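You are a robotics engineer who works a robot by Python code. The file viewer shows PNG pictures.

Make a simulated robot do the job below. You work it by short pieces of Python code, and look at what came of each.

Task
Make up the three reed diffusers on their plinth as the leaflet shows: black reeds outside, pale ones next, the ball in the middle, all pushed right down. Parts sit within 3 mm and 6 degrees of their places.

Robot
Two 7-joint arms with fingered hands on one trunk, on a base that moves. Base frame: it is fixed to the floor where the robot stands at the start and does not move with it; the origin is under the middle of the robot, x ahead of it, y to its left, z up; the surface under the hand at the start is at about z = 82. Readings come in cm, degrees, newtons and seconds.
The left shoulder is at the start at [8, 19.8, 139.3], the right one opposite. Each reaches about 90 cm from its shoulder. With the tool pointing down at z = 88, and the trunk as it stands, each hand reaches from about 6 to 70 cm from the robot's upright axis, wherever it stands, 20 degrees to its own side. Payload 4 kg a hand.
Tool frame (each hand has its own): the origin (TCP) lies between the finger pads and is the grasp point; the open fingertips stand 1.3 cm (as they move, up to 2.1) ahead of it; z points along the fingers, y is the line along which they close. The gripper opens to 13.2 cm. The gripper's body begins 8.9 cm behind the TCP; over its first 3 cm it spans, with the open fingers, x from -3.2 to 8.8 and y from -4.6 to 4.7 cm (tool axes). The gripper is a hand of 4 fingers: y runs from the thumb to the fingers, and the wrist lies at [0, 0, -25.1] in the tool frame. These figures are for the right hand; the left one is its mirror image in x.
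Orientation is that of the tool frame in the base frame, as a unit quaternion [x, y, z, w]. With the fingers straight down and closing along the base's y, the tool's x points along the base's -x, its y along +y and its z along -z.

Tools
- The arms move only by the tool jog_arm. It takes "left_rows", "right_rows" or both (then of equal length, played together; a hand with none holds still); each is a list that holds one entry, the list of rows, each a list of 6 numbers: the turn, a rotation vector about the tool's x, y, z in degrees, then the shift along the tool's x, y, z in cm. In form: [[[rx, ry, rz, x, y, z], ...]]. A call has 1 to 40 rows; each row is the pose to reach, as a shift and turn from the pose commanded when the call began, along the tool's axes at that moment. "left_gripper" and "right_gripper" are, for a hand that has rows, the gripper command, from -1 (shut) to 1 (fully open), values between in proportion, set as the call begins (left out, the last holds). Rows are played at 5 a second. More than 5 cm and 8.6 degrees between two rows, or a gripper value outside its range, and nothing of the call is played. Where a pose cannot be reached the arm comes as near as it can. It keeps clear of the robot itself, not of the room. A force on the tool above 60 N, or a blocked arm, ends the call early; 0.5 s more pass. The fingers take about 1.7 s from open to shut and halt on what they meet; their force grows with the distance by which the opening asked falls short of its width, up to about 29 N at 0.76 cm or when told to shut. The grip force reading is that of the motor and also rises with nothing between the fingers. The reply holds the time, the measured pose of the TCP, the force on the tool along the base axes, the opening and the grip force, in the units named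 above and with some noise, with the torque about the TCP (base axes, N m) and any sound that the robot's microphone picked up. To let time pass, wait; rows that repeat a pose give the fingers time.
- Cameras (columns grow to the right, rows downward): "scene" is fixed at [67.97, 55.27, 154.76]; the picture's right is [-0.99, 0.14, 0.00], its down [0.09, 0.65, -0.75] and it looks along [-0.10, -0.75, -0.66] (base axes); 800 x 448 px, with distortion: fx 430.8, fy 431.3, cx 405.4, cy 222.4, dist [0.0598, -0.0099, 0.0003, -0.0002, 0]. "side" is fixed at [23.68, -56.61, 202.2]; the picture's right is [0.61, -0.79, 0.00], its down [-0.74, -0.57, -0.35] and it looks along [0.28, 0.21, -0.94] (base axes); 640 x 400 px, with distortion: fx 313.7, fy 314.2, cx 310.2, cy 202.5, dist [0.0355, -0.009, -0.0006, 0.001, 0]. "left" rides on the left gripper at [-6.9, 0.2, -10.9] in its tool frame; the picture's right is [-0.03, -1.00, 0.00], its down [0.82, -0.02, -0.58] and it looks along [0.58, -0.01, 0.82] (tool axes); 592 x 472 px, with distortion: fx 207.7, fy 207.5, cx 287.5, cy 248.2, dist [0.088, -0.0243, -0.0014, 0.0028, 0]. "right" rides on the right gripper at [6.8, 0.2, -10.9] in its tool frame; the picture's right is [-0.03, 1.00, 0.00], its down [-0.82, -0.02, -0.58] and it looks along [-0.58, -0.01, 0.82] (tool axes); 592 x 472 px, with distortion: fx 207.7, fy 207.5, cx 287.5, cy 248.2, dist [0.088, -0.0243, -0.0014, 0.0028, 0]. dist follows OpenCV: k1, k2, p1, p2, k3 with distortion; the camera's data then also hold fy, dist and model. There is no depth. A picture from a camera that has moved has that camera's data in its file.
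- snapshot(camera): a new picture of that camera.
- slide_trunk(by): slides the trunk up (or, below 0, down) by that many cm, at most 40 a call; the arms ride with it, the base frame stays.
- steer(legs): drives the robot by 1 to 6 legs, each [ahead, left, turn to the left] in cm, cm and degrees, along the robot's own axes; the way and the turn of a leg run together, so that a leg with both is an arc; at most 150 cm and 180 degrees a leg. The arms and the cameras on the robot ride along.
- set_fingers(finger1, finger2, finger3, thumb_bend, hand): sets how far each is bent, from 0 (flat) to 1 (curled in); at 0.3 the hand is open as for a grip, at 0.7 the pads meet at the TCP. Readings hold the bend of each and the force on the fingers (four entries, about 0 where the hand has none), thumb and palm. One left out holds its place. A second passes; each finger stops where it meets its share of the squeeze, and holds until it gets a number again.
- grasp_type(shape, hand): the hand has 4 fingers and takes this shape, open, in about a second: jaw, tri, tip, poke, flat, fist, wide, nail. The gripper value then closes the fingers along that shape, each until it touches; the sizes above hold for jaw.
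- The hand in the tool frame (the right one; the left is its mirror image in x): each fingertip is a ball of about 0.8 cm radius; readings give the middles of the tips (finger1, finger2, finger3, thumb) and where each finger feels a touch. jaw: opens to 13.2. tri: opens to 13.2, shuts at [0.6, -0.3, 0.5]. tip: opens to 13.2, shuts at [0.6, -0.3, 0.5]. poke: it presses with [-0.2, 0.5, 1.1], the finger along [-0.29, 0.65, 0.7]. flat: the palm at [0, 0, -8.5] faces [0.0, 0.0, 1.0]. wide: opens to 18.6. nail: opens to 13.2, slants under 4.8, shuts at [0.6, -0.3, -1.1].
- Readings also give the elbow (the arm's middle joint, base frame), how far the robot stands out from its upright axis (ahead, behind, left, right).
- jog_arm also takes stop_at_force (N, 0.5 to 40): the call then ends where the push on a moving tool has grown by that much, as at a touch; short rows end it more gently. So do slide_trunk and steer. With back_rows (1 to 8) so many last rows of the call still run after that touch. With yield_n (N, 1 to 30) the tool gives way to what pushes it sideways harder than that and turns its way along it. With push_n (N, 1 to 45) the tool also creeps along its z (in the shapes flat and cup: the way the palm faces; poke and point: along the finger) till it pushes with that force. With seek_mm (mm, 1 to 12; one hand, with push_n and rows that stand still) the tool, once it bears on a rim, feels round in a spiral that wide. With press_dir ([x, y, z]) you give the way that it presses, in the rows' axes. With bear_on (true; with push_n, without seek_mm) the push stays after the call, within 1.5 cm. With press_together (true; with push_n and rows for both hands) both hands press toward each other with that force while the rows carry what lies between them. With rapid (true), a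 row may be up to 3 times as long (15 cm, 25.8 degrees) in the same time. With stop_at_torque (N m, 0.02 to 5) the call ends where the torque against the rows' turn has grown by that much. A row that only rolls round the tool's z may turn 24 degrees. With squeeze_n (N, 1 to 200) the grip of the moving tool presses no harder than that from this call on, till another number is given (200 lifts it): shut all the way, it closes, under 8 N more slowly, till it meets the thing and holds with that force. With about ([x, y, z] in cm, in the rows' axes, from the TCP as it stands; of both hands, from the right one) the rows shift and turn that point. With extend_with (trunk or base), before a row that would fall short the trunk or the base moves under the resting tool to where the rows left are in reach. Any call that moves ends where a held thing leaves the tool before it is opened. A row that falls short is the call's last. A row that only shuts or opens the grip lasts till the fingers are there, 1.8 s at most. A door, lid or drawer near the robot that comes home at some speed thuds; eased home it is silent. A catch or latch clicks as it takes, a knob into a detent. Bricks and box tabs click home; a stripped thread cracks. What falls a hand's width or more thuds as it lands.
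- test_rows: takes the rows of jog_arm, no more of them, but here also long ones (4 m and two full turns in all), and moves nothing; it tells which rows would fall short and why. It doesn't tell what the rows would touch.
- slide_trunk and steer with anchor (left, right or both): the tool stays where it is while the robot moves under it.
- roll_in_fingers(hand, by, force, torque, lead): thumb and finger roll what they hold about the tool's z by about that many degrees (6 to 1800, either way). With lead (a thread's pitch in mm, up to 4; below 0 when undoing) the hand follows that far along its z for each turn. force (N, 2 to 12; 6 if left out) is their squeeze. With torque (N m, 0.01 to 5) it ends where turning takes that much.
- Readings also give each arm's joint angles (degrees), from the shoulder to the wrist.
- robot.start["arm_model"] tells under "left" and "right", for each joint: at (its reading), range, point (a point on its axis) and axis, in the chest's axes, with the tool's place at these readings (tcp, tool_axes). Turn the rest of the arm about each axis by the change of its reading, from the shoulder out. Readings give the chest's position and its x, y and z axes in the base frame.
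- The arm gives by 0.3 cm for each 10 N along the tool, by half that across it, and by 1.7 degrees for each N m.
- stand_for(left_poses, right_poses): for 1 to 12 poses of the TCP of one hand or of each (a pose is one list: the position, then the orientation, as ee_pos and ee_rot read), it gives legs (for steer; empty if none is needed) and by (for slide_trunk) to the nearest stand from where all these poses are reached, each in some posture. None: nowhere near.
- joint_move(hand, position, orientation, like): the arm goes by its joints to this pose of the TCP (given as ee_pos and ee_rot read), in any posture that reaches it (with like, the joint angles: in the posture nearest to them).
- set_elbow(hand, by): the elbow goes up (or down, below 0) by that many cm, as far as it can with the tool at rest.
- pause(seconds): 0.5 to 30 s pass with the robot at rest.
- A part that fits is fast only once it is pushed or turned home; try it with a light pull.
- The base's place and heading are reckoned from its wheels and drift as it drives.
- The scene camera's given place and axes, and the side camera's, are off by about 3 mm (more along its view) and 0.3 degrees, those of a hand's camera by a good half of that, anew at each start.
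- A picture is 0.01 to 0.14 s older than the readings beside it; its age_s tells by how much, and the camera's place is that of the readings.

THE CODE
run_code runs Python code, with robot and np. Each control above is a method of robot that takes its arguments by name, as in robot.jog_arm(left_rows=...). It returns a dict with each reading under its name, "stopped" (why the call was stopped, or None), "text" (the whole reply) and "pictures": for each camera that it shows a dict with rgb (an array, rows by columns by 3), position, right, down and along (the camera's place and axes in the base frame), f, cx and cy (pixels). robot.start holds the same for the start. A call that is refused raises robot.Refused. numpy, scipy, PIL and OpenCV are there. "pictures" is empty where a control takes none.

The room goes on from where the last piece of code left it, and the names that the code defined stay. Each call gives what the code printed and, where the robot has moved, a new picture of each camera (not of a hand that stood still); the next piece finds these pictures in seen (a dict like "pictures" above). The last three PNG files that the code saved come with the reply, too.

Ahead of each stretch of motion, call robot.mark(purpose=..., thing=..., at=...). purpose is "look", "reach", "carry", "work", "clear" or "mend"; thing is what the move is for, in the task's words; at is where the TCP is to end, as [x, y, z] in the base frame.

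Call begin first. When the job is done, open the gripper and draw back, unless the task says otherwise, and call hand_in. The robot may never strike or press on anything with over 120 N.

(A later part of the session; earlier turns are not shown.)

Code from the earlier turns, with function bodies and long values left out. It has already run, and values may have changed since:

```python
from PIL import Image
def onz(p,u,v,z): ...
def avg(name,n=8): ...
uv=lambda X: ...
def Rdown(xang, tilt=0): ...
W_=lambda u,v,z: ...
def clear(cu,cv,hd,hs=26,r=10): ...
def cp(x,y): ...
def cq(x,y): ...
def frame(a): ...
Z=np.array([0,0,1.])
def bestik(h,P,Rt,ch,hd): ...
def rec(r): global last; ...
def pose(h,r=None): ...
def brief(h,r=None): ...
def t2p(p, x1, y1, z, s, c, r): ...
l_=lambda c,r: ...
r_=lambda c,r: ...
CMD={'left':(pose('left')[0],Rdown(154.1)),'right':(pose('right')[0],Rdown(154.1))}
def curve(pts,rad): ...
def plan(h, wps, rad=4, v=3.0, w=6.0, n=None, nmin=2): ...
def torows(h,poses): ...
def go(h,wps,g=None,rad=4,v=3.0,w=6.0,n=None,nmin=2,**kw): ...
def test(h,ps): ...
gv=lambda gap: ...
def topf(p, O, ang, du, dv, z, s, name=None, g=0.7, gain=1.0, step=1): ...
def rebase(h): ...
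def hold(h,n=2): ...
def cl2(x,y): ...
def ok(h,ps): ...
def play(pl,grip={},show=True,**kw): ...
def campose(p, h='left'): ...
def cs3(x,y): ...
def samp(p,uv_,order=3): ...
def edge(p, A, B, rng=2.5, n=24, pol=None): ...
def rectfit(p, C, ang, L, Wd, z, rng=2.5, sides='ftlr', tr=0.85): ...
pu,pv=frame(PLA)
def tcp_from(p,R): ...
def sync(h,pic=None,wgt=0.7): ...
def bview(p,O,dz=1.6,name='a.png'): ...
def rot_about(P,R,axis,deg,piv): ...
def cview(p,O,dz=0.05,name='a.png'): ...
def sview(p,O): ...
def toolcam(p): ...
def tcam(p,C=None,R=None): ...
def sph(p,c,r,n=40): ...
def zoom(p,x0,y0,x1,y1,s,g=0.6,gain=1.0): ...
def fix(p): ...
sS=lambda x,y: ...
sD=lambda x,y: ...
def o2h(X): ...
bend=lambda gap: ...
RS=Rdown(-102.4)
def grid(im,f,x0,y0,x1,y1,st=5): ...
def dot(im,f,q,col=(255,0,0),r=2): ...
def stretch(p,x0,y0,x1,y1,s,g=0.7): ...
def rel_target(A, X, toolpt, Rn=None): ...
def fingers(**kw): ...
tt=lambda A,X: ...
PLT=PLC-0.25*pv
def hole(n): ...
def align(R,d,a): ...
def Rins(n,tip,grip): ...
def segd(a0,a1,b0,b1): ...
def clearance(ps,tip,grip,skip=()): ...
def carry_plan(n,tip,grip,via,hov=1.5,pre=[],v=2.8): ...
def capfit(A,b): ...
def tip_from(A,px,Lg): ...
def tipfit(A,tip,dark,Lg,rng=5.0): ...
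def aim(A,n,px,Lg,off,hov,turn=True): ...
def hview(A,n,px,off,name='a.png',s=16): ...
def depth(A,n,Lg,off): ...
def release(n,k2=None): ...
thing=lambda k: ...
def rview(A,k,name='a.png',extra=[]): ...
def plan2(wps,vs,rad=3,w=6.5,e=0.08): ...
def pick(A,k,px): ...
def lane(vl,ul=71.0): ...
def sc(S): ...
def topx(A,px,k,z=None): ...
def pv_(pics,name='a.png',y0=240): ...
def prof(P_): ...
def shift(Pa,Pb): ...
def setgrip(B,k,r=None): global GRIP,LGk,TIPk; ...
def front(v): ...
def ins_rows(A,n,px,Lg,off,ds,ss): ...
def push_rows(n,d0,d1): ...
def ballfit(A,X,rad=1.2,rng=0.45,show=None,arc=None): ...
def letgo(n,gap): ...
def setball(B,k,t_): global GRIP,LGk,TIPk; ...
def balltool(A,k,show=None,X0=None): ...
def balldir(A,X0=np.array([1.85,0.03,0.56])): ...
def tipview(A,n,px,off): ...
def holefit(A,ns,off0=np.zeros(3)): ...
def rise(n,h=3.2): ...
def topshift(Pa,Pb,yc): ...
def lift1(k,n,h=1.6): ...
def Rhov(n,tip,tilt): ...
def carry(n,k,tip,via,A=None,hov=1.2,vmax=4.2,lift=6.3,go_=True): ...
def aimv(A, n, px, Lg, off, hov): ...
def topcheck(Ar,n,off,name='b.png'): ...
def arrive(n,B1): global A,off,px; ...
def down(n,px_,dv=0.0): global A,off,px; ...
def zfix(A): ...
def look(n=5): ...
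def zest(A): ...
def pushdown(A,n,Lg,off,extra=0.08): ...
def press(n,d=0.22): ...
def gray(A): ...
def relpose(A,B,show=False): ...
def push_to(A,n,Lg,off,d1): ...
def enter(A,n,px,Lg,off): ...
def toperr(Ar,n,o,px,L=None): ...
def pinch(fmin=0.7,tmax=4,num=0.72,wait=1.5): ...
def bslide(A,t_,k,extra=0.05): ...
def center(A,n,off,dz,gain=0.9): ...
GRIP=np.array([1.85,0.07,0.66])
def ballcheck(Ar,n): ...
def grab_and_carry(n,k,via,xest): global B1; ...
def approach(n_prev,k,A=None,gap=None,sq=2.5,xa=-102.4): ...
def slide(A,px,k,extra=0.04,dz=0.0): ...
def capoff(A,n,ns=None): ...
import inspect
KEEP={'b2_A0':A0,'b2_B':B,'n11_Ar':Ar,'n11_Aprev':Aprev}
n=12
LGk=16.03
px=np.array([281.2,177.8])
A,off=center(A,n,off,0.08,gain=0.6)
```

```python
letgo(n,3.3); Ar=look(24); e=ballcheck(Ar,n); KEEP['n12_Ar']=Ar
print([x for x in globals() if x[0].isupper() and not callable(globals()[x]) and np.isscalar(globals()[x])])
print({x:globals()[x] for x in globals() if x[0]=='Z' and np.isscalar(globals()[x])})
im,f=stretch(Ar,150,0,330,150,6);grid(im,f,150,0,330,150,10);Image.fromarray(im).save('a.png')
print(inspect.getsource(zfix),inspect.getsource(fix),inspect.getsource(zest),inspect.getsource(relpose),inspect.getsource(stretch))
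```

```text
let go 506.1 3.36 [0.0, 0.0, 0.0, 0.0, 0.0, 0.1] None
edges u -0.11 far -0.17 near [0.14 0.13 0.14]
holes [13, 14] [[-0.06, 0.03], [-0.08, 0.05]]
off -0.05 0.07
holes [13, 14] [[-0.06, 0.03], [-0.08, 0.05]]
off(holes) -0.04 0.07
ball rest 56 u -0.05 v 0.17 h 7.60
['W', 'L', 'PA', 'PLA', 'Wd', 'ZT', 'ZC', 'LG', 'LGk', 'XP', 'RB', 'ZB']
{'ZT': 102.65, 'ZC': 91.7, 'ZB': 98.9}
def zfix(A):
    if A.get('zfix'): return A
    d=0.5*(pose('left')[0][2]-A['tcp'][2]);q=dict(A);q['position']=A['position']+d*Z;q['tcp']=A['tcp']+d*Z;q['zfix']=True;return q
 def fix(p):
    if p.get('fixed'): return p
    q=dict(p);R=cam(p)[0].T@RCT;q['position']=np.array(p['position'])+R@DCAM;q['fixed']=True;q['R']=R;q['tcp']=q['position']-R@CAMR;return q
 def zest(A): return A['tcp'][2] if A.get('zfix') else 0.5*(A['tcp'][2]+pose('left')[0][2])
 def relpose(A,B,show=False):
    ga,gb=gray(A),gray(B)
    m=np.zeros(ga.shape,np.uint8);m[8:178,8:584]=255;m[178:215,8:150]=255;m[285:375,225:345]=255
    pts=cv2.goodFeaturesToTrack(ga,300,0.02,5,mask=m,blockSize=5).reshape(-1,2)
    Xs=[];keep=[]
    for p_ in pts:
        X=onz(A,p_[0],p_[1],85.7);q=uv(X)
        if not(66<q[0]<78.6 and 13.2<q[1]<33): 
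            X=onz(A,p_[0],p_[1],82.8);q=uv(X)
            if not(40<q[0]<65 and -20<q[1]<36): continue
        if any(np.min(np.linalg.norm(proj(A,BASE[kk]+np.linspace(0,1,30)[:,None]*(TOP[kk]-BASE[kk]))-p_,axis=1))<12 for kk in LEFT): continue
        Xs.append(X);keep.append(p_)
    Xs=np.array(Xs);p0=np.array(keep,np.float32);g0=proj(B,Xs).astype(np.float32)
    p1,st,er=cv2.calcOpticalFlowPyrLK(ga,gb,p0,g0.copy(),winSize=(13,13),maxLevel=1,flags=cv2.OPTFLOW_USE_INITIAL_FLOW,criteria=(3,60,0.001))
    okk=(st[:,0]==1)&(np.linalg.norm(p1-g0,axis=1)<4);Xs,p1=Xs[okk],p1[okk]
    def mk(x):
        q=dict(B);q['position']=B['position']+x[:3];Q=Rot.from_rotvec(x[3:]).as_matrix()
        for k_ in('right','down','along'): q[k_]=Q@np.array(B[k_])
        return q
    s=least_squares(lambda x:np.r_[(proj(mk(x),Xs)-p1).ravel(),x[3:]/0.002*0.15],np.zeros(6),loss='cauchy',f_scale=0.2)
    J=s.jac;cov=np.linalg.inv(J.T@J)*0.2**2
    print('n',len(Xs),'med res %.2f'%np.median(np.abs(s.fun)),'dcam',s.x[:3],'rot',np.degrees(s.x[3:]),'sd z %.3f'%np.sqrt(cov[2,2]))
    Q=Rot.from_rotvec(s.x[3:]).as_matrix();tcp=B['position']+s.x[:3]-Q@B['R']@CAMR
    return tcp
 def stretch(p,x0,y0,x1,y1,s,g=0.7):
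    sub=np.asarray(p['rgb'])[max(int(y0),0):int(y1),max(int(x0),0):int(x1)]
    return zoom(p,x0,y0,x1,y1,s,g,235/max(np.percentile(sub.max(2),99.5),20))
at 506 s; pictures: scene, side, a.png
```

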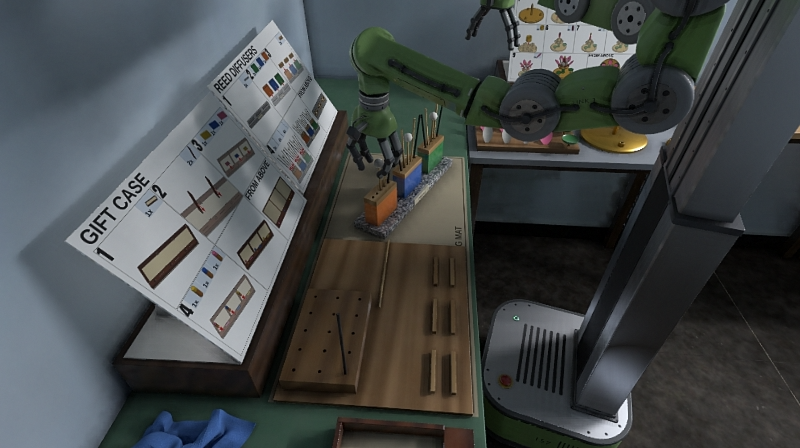

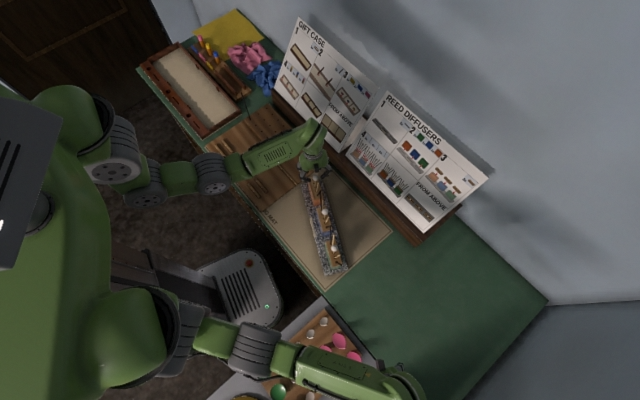

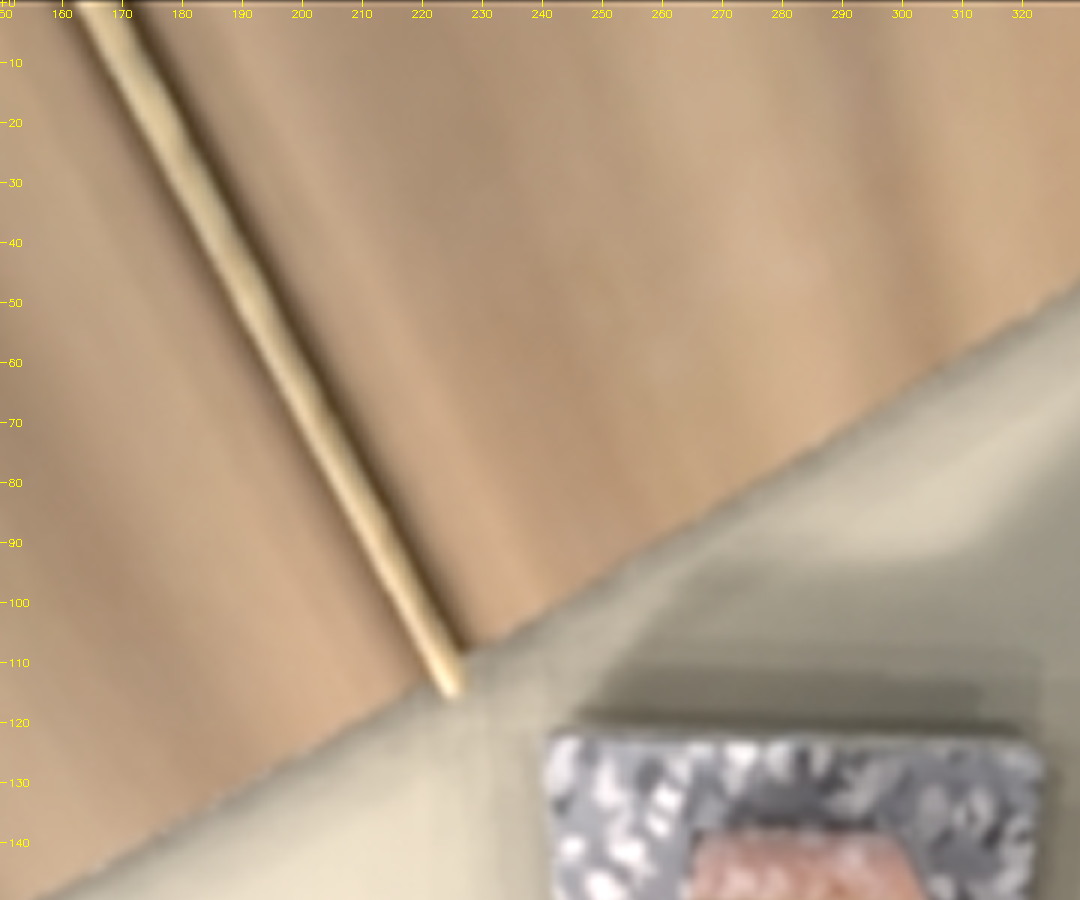

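```python
S_=sc(avg('scene',16));KEEP['scene506']=S_
for nm,px_,z in [('reed end',(225.3,115.0),82.95),('reed top',(167.5,1),82.95),('reed mid',(196,58),82.95),('edge1',(160,149),82.7),('edge2',(229,108.5),82.7),('edge3',(329,47),82.7),('plinth corner',(240.8,121.5),84.2),('plinth c2',(323,122.5),84.2)]:
    print(nm,uv(onz(Ar,px_[0],px_[1],z)))
print(uv(PLT),PLT)
im,f=stretch(S_,310,200,480,320,6);grid(im,f,310,200,480,320,10);Image.fromarray(im).save('a.png')
im,f=stretch(S_,260,330,490,430,5);grid(im,f,260,330,490,430,10);Image.fromarray(im).save('b.png')
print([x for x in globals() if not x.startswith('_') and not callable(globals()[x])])
```

```text
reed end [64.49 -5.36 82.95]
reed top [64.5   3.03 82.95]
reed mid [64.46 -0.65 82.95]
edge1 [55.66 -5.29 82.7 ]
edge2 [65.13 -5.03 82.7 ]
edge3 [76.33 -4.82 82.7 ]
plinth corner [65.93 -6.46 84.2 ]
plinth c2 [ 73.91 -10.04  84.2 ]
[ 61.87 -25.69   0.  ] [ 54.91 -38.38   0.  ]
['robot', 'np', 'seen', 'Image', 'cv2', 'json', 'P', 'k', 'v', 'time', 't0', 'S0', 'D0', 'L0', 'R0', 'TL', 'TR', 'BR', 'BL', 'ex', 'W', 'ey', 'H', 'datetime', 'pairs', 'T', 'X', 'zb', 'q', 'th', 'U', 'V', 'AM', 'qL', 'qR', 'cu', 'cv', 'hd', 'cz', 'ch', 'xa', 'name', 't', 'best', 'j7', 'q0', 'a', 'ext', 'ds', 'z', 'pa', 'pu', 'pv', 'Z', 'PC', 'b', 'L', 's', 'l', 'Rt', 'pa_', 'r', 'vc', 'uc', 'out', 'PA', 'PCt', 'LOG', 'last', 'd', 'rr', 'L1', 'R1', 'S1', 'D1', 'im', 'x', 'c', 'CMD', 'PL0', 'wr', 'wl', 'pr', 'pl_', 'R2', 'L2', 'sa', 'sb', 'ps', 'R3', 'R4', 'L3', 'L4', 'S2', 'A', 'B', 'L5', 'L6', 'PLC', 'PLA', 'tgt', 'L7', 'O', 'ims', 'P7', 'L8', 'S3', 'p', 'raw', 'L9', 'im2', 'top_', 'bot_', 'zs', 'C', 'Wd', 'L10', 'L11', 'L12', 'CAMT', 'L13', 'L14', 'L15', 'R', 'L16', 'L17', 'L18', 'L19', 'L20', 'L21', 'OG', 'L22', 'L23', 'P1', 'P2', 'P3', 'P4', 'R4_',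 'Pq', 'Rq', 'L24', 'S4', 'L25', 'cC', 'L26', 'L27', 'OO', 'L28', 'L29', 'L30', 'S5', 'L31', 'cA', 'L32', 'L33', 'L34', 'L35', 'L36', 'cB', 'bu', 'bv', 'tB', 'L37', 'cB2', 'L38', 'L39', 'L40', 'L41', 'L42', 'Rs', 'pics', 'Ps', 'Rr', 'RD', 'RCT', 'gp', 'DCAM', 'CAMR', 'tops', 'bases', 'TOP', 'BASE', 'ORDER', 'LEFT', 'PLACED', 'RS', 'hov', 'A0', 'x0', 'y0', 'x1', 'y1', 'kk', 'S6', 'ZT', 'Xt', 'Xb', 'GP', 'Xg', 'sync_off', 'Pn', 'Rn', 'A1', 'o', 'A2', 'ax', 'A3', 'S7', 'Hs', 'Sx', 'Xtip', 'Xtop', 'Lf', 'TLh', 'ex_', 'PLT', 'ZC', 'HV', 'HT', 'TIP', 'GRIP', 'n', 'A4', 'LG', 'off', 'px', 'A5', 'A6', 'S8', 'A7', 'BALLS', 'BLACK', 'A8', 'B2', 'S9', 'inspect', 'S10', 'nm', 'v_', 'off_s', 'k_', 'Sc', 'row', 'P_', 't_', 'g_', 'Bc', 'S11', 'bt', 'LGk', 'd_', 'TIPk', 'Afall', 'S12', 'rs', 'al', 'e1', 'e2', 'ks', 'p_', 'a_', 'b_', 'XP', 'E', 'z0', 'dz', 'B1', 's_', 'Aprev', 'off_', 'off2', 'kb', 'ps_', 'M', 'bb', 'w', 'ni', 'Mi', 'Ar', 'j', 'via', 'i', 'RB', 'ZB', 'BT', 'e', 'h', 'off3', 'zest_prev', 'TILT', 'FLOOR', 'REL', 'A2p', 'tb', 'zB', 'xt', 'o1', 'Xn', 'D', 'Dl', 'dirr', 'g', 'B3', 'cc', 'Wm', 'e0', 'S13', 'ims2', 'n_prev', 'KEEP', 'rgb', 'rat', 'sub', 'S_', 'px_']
at 506 s; pictures: a.png, b.png
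```

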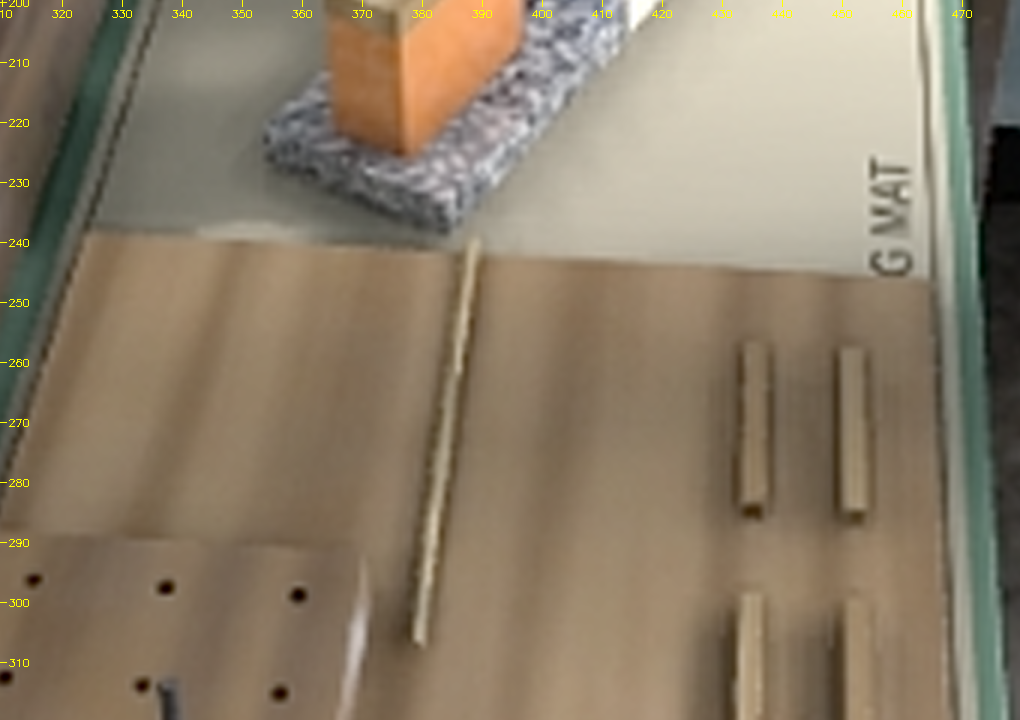

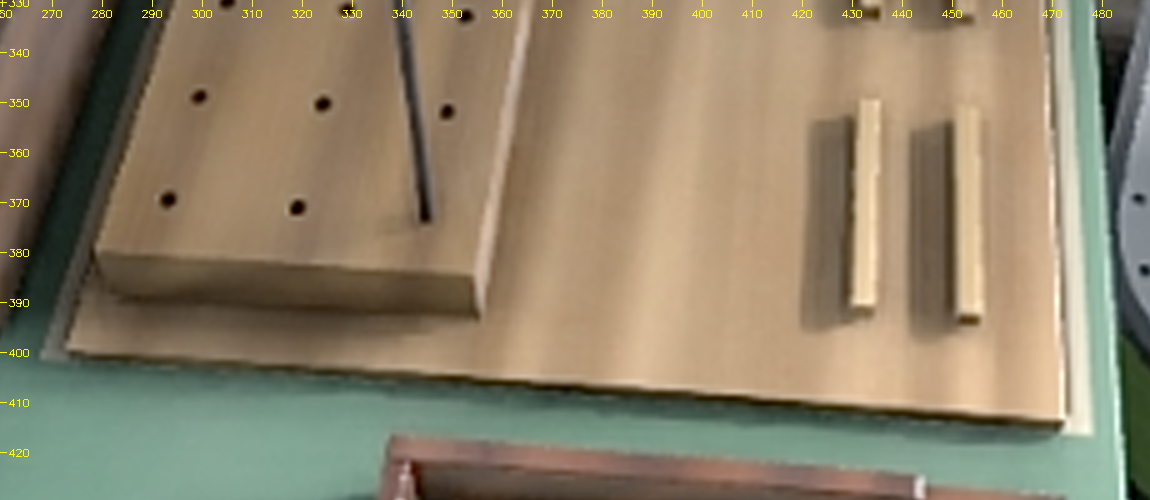

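```python
print(uv(onz(S_,388.6,239.8,82.95)),uv(onz(S_,379.4,306.5,82.95)))
CMD['left']=(0.5*(Ar['tcp']+pose('left')[0]),CMD['left'][1])
P,R=CMD['left']
n=13;k='m4'
Eh=W_(64.45,3.3,89.5)
wps=[(P+2.4*Z+0.4*pv,R),(P+3.0*Z+6*pv,R),(W_(65.5,1.5,98),Rdown(-108)),(Eh,RS)]
ps=plan2(wps,[1.2,1.6,3.0,3.2,1.5],rad=3,e=0.12)
print(len(ps),ok('left',ps+[(W_(64.45,3.3,86),RS),(W_(64.45,3.3,82.6),RS)]))
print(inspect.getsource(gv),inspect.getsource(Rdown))
robot.mark(purpose='mend',thing='fallen pale reed',at=[float(x) for x in W_(64.45,3.3,83)])
if ok('left',ps):
    r=play({'left':ps})
    r=rec(robot.grasp_type(shape='nail',hand='left'))
    print({k_:v_ for k_,v_ in r.items() if k_.startswith('left') and ('finger' in k_ or 'touch' in k_ or 'bend' in k_)})
    print(r['text'])
    N0=look(16);KEEP['N0']=N0
```

```text
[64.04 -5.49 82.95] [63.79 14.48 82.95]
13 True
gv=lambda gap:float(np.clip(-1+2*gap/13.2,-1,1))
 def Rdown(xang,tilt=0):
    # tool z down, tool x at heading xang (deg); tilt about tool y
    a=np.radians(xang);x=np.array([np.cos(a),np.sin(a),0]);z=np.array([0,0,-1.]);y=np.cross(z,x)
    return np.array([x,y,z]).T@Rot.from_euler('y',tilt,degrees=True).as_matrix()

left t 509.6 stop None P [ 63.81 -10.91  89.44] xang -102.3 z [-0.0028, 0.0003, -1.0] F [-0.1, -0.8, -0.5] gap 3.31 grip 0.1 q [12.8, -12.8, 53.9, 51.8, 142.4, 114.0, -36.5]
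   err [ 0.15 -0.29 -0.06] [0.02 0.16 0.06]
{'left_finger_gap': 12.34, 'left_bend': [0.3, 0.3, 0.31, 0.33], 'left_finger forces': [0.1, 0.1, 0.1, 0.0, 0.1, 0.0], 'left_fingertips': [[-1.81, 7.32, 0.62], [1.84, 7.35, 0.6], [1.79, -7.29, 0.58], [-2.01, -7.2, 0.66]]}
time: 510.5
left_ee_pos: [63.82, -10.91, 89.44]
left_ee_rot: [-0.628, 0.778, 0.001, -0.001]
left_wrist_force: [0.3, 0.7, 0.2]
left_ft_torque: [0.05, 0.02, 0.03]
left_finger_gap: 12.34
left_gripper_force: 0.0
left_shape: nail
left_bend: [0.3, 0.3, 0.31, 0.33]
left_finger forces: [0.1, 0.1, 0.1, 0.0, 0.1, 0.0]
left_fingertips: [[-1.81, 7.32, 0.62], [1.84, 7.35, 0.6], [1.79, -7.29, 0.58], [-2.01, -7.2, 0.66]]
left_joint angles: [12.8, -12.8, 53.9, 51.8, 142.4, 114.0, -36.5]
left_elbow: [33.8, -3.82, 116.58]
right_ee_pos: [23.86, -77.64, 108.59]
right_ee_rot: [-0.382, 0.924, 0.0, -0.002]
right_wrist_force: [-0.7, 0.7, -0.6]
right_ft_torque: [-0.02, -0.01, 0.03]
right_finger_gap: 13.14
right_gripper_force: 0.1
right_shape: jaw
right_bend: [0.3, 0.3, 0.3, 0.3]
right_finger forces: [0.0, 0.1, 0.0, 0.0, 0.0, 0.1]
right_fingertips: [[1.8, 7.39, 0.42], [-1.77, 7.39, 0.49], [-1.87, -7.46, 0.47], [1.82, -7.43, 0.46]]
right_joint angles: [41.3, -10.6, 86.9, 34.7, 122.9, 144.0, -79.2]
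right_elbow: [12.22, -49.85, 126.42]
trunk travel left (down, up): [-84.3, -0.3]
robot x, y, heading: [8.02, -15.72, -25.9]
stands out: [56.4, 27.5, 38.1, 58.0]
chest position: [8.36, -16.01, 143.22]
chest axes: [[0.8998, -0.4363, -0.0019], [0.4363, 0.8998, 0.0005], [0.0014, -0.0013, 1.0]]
at 511 s; pictures: scene, left, side
```

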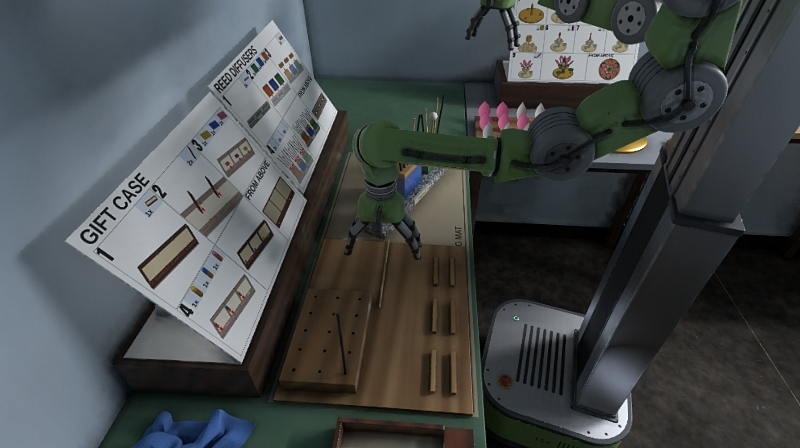

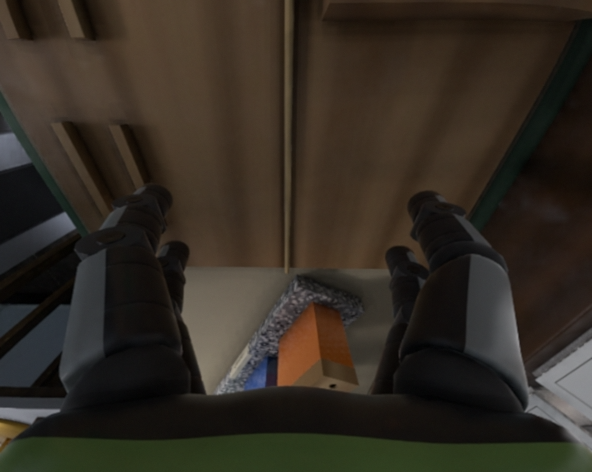

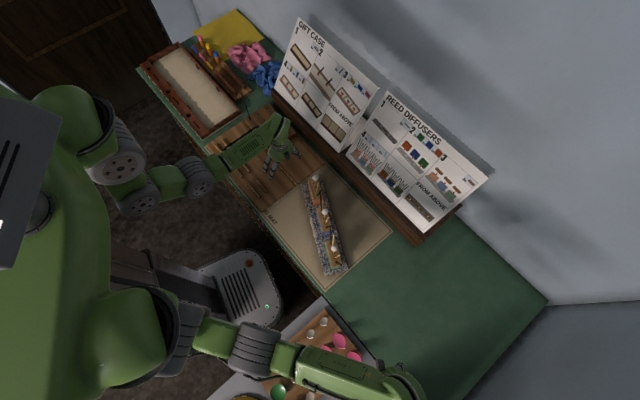

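```python
def lineu(A,ys,z,x0=270,x1=306):
    g=np.asarray(A['rgb'],float);out=[]
    for y in ys:
        pr=(g[y-2:y+3,x0:x1,1]-0.8*g[y-2:y+3,x0:x1,2]*0).mean(0);out.append(pr)
    return np.array(out)
im,f=stretch(N0,262,0,314,290,3);grid(im,f,262,0,314,290,10)
im2,f2=stretch(N0,272,240,302,290,17);grid(im2,f2,272,240,302,290,2)
im3,f3=stretch(N0,272,0,302,50,17);grid(im3,f3,272,0,302,50,2)
hh=min(im.shape[0],im2.shape[0]);Image.fromarray(np.hstack([im[:hh],im2[:hh],im3[:hh]])).save('b.png')
print(uv(onz(N0,288.5,20,82.95)),uv(onz(N0,286.5,272,82.95)))
r=go('left',[(W_(64.4,3.2,85.3),RS)],g=gv(1.5),v=0.6,squeeze_n=5)
print({k_:v_ for k_,v_ in r.items() if k_.startswith('left') and ('finger' in k_ or 'touch' in k_ or 'bend' in k_)})
N1=look(16);KEEP['N1']=N1;Image.fromarray(stretch(N1,200,130,380,330,5)[0]).save('a.png')
```

```text
[64.17 12.96 82.95] [64.65 -5.63 82.95]
left t 513.0 stop None P [ 63.48 -10.91  85.22] xang -102.2 z [-0.0041, 0.0019, -1.0] F [0.5, 1.1, 0.1] gap 1.93 grip 1.4 q [12.5, -9.6, 46.8, 49.9, 146.6, 105.7, -32.1]
   err [-0.1  -0.21 -0.08] [0.11 0.23 0.22]
{'left_finger_gap': 1.93, 'left_bend': [0.71, 0.71, 0.71, 0.53], 'left_finger forces': [0.1, 0.1, 0.0, 0.0, 0.0, 0.0], 'left_fingertips': [[-1.83, 1.62, -0.96], [1.79, 1.52, -1.09], [1.72, -1.59, -1.15], [-1.88, -2.03, -1.01]]}
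at 513 s; pictures: scene, left, side, b.png, a.png
```

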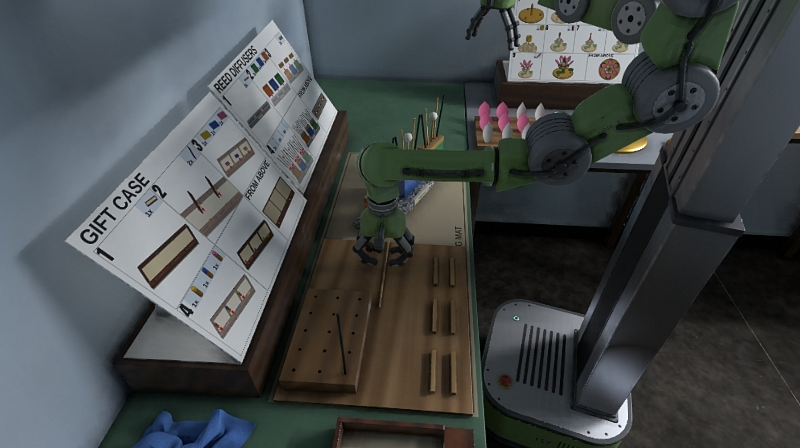

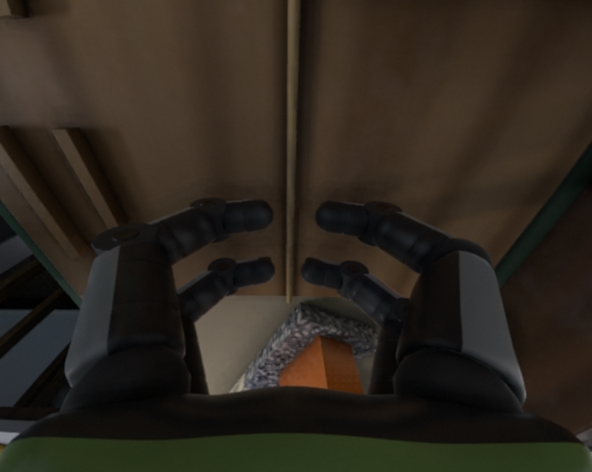

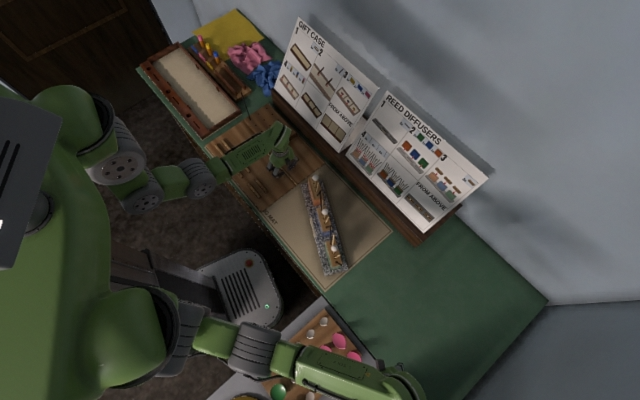

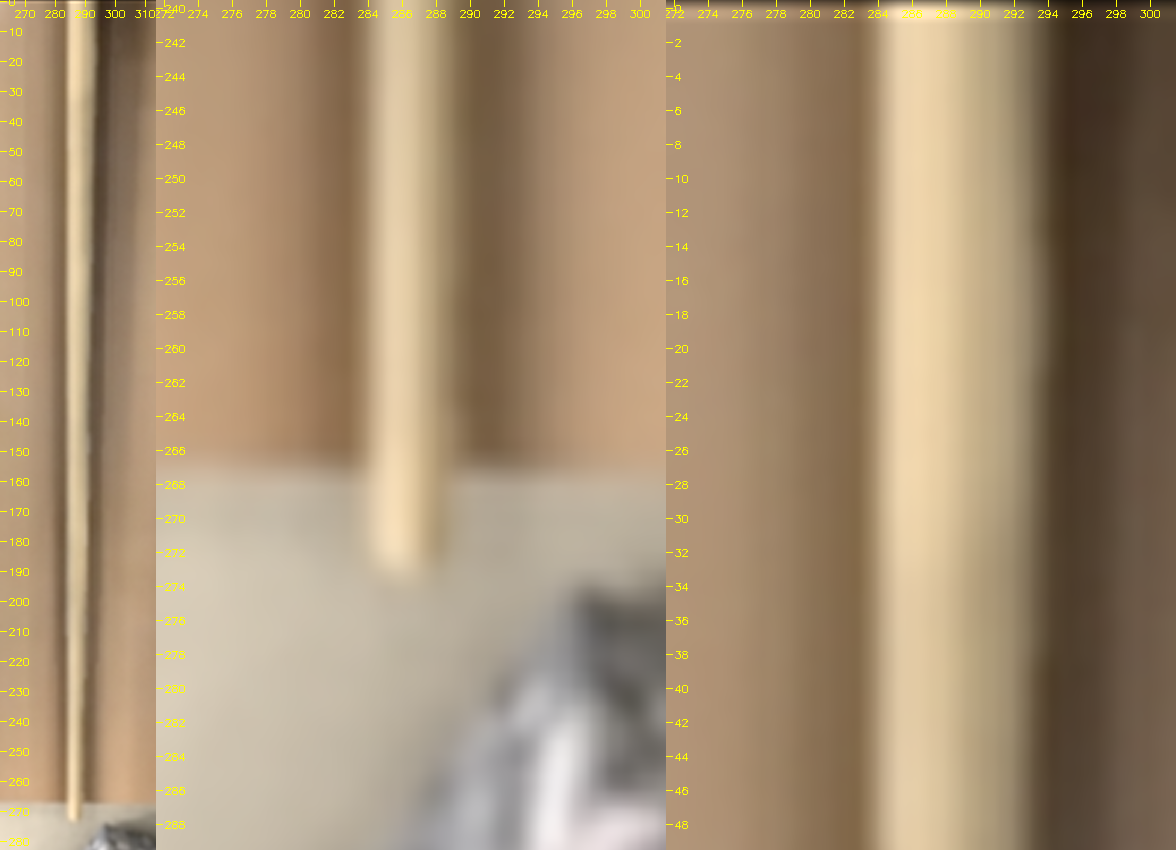

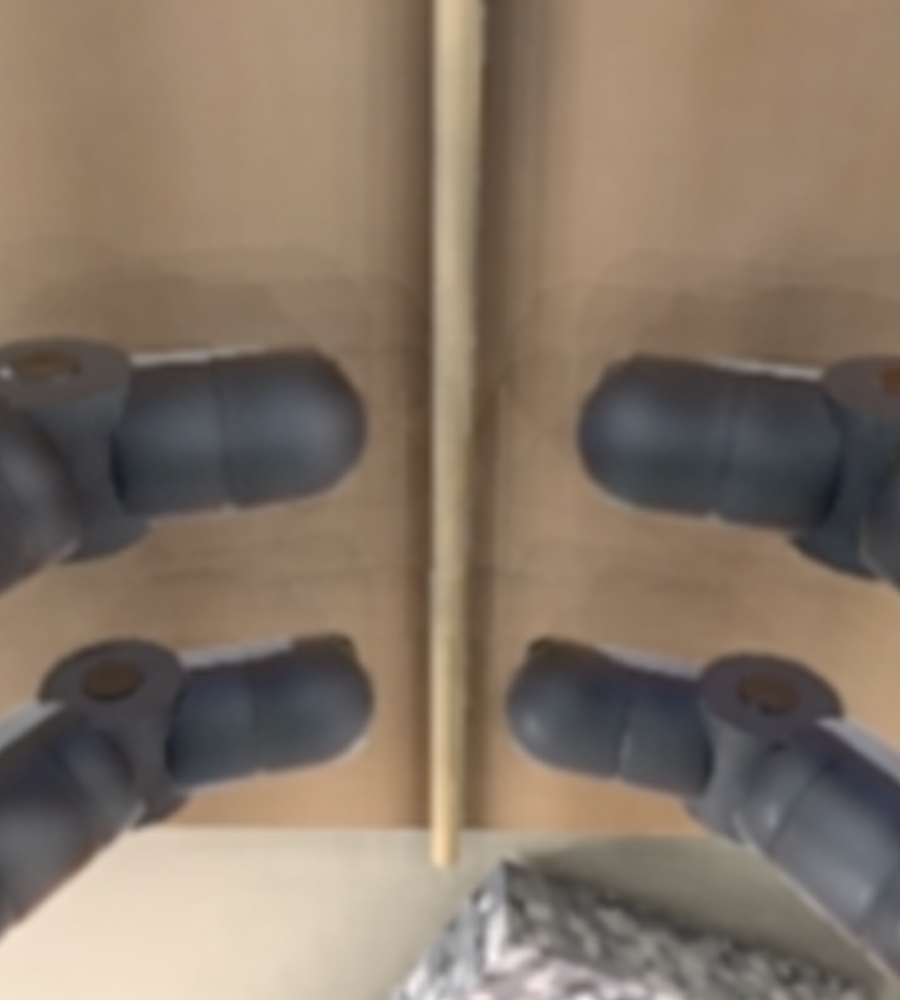

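```python
RN=Rdown(-101.0)
print(tt(N1,onz(N1,290.8,190,82.95)),tt(N1,onz(N1,289.8,250,82.95)))
r=go('left',[(W_(64.4,3.2,83.1),RN)],v=0.7,stop_at_force=3)
r=play({'left':hold('left',3)},push_n=3)
print({k_:v_ for k_,v_ in r.items() if k_.startswith('left') and ('finger' in k_ or 'touch' in k_ or 'bend' in k_)})
N2=look(12);KEEP['N2']=N2;Image.fromarray(stretch(N2,200,130,380,330,5)[0]).save('a.png')
```

```text
[-1.94 -0.09  2.27] [ 2.76 -0.18  2.25]
left t 514.4 stop None P [ 63.46 -11.02  83.09] xang -100.7 z [-0.0038, 0.0046, -1.0] F [0.3, 0.2, -1.5] gap 1.48 grip 0.1 q [12.4, -7.2, 42.9, 48.2, 148.5, 101.3, -28.7]
   err [-0.12 -0.32 -0.01] [0.27 0.22 0.29]
left t 515.5 stop None P [ 63.5  -10.91  82.57] xang -100.7 z [-0.0038, 0.0046, -1.0] F [0.1, 0.3, 0.0] gap 1.48 grip 0.0 q [12.4, -6.9, 42.2, 48.0, 148.8, 100.5, -28.3]
   err [-0.08 -0.21 -0.53] [0.27 0.22 0.29]
    ['left_mean force: [0.23, -0.19, 0.07]']
{'left_finger_gap': 1.48, 'left_bend': [0.71, 0.71, 0.71, 0.56], 'left_finger forces': [0.0, 0.0, 0.0, 0.0, 0.0, 0.0], 'left_fingertips': [[-1.85, 1.5, -1.11], [1.81, 1.54, -1.11], [1.8, -1.47, -1.13], [-1.98, -1.45, -1.13]]}
at 516 s; pictures: scene, left, side, a.png
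```

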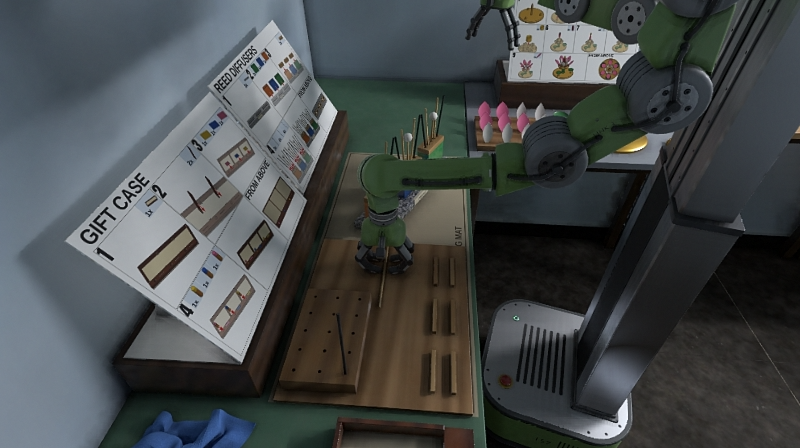

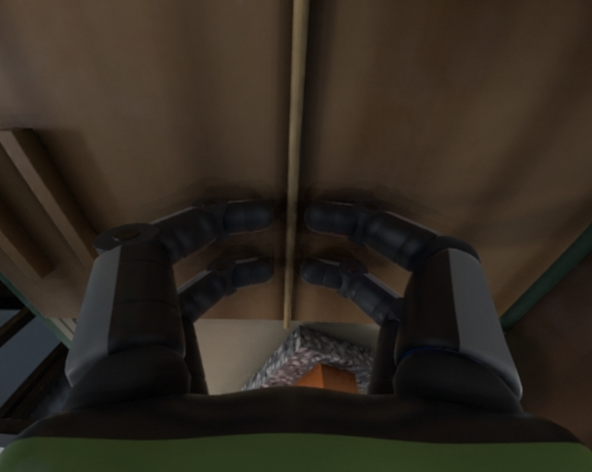

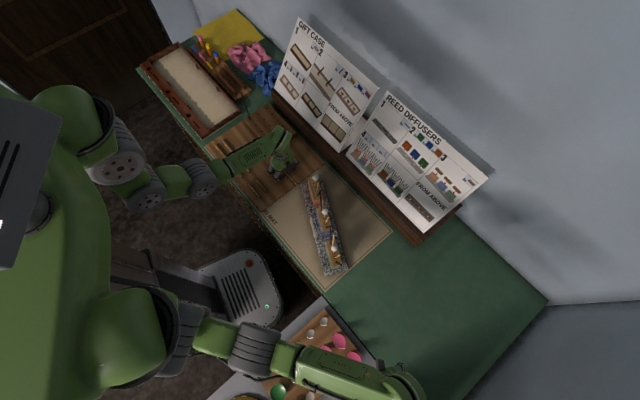

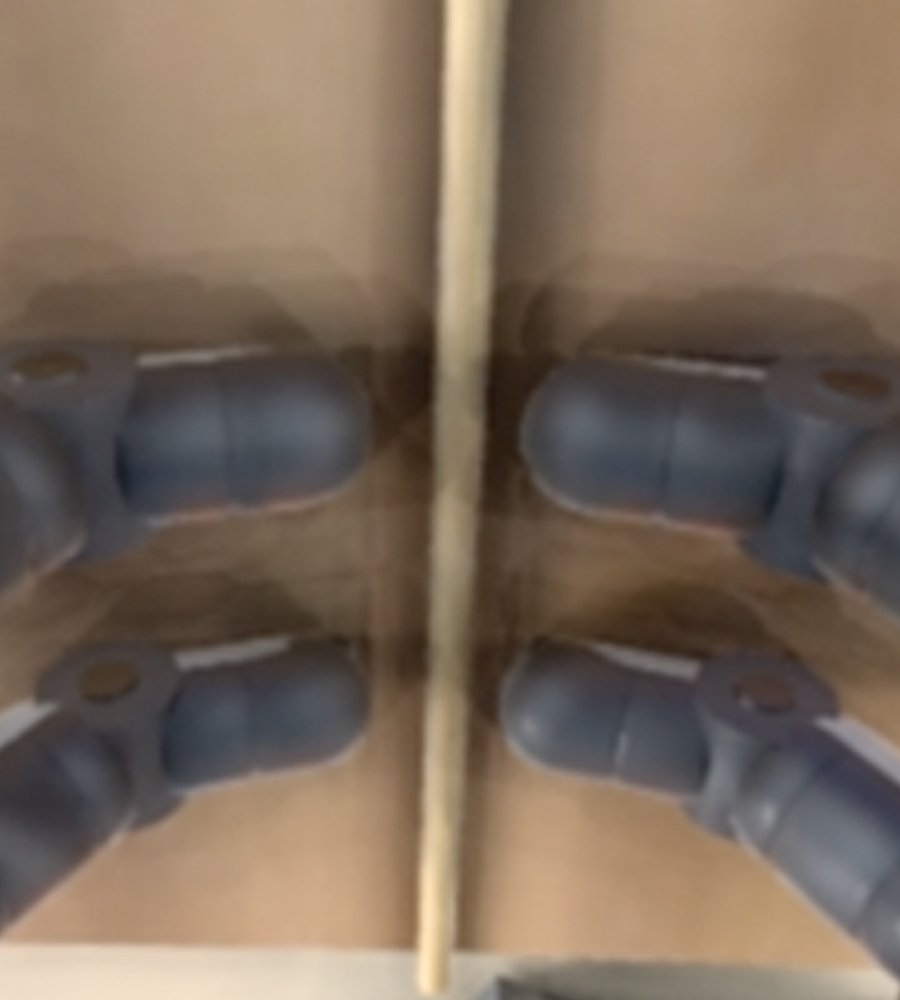

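```python
r=play({'left':hold('left',5)},push_n=3)
print({k_:v_ for k_,v_ in r.items() if k_.startswith('left') and ('finger' in k_ or 'touch' in k_ or 'bend' in k_)})
```

```text
left t 517.0 stop None P [ 63.49 -11.05  82.4 ] xang -100.7 z [-0.0026, 0.0031, -1.0] F [-0.6, 0.1, 3.2] gap 1.54 grip 0.1 q [12.4, -6.5, 41.8, 47.7, 149.1, 100.0, -28.1]
   err [-0.01 -0.14 -0.17] [0.18 0.15 0.29]
    ['left_mean force: [-0.36, -0.07, 2.47]', 'left_touch: [[-1.79, 1.48, -0.24], [1.93, 1.53, -0.27], [1.79, -1.53, -0.25], [-1.84, -1.63, -0.34]]']
{'left_finger_gap': 1.54, 'left_bend': [0.71, 0.71, 0.71, 0.55], 'left_finger forces': [0.3, 2.0, 1.0, 0.0, 0.5, 0.0], 'left_fingertips': [[-1.85, 1.5, -1.11], [1.8, 1.51, -1.08], [1.8, -1.47, -1.13], [-1.93, -1.62, -1.18]], 'left_touch': [[-1.79, 1.48, -0.24], [1.93, 1.53, -0.27], [1.79, -1.53, -0.25], [-1.84, -1.63, -0.34]]}
at 517 s; pictures: scene, side
```

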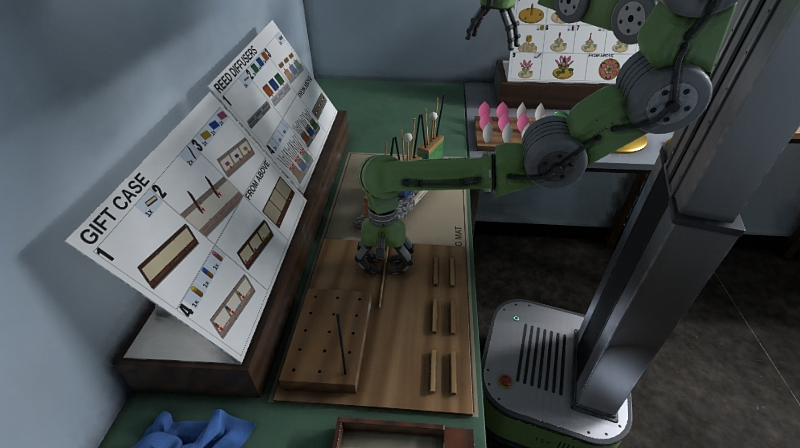

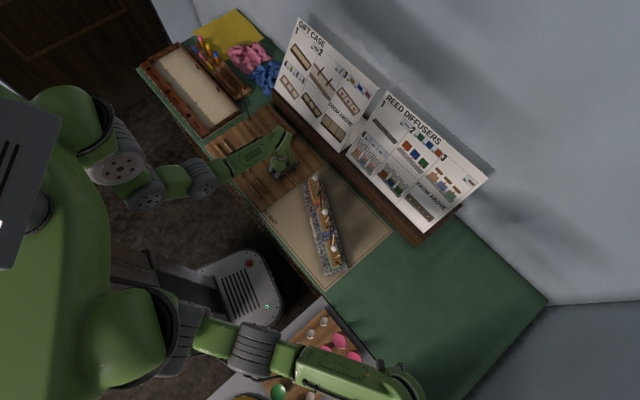

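```python
def fs(r): print({k_:v_ for k_,v_ in r.items() if k_.startswith('left') and ('finger' in k_ or 'touch' in k_ or 'bend' in k_)})
r=play({'left':hold('left',1)},{'left':-1},push_n=3,squeeze_n=5);fs(r)
N3=look(12);KEEP['N3']=N3;Image.fromarray(stretch(N3,200,130,380,330,5)[0]).save('a.png')
```

```text
left t 517.7 stop None P [ 63.51 -11.03  82.42] xang -100.7 z [-0.0026, 0.0031, -1.0] F [0.2, -0.4, 2.4] gap 0.32 grip 0.0 q [12.4, -6.6, 41.9, 47.8, 149.0, 100.1, -28.1]
   err [0.02 0.02 0.02] [0.18 0.15 0.29]
    ['left_touch: [[-1.82, 0.44, -0.51], [1.78, 0.38, -0.54], [1.84, -0.51, -0.58], [-1.9, -0.68, -0.48]]']
{'left_finger_gap': 0.32, 'left_bend': [0.74, 0.74, 0.74, 0.6], 'left_finger forces': [0.4, 1.6, 1.1, 0.1, 0.7, 0.1], 'left_fingertips': [[-1.79, 0.8, -1.08], [1.79, 0.81, -1.12], [1.75, -0.99, -1.14], [-1.88, -0.9, -1.03]], 'left_touch': [[-1.82, 0.44, -0.51], [1.78, 0.38, -0.54], [1.84, -0.51, -0.58], [-1.9, -0.68, -0.48]]}
at 518 s; pictures: scene, left, side, a.png
```

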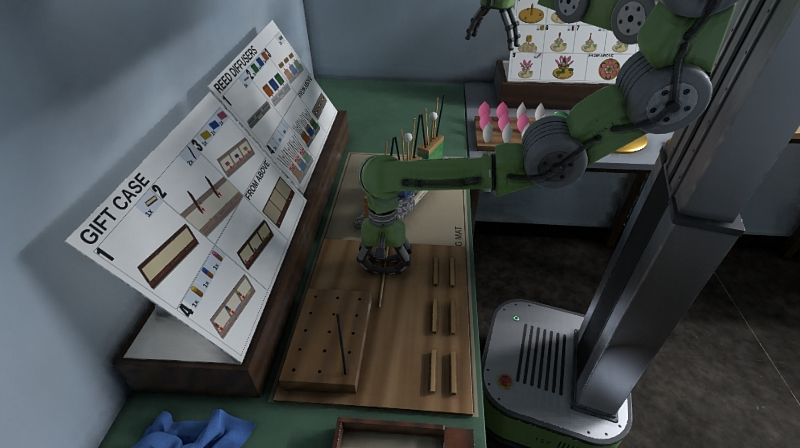

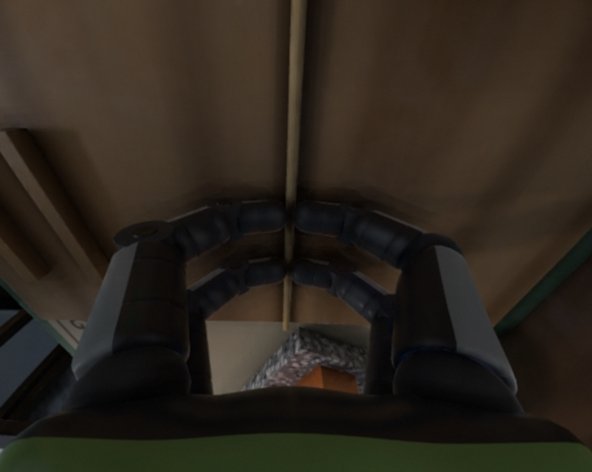

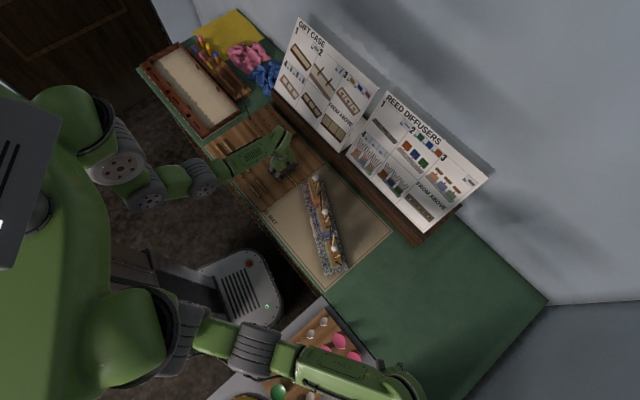

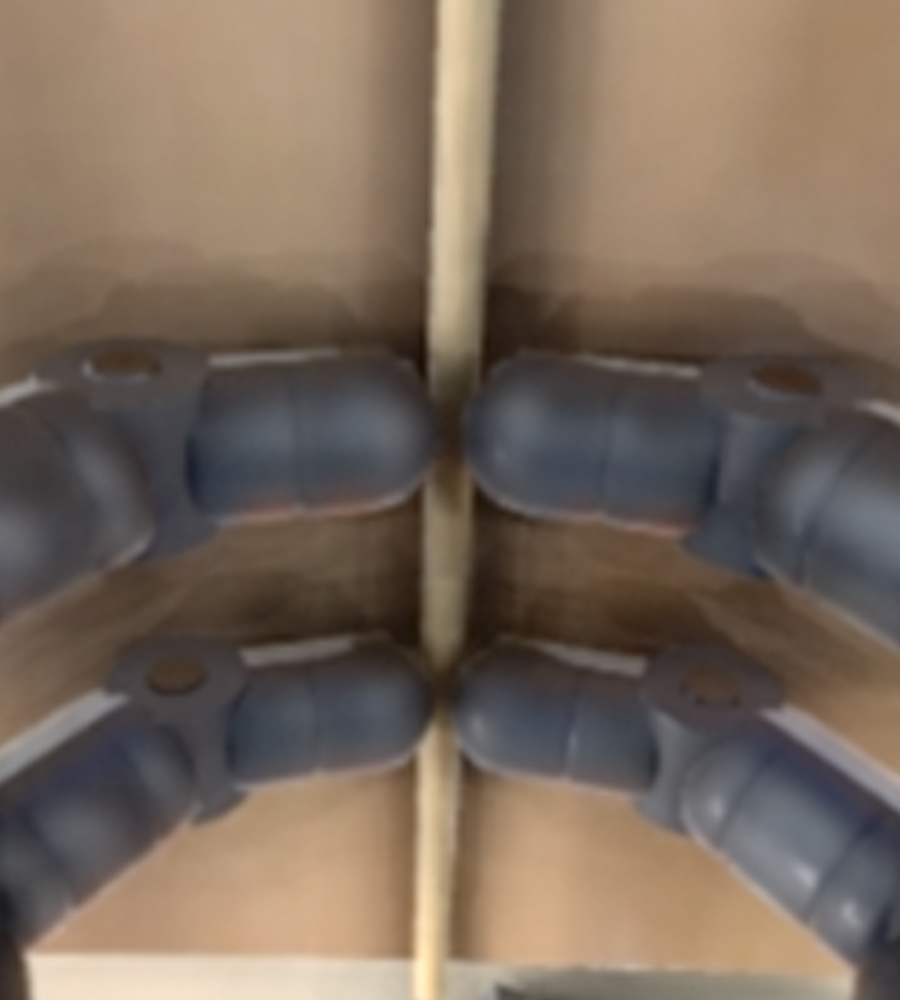

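```python
P,R=CMD['left']
robot.mark(purpose='mend',thing='fallen pale reed',at=[float(x) for x in W_(70.1,15.5,85.5)])
r=play({'left':[(P+0.8*Z,R),(P+1.6*Z,R)]});fs(r)
N4=look(12);KEEP['N4']=N4;Image.fromarray(stretch(N4,200,130,380,340,5)[0]).save('a.png')
```

```text
left t 518.8 stop None P [ 63.48 -10.91  83.88] xang -100.7 z [-0.0038, 0.0046, -1.0] F [0.3, 0.9, 0.1] gap 0.07 grip 4.9 q [12.4, -8.2, 44.3, 49.2, 147.6, 103.2, -29.5]
   err [-0.03  0.12 -0.14] [0.27 0.22 0.29]
    ['left_touch: [[-1.83, 0.13, -0.38], [1.95, 0.2, -0.38], [1.6, -0.3, -0.52], [-2.07, -0.25, -0.51]]']
{'left_finger_gap': 0.07, 'left_bend': [0.75, 0.75, 0.74, 0.87], 'left_finger forces': [3.9, 3.9, 4.5, 0.0, 3.1, 0.0], 'left_fingertips': [[-1.86, 0.66, -1.03], [1.82, 0.69, -1.07], [1.86, -0.81, -1.13], [-1.92, -0.73, -1.1]], 'left_touch': [[-1.83, 0.13, -0.38], [1.95, 0.2, -0.38], [1.6, -0.3, -0.52], [-2.07, -0.25, -0.51]]}
at 519 s; pictures: scene, left, side, a.png
```

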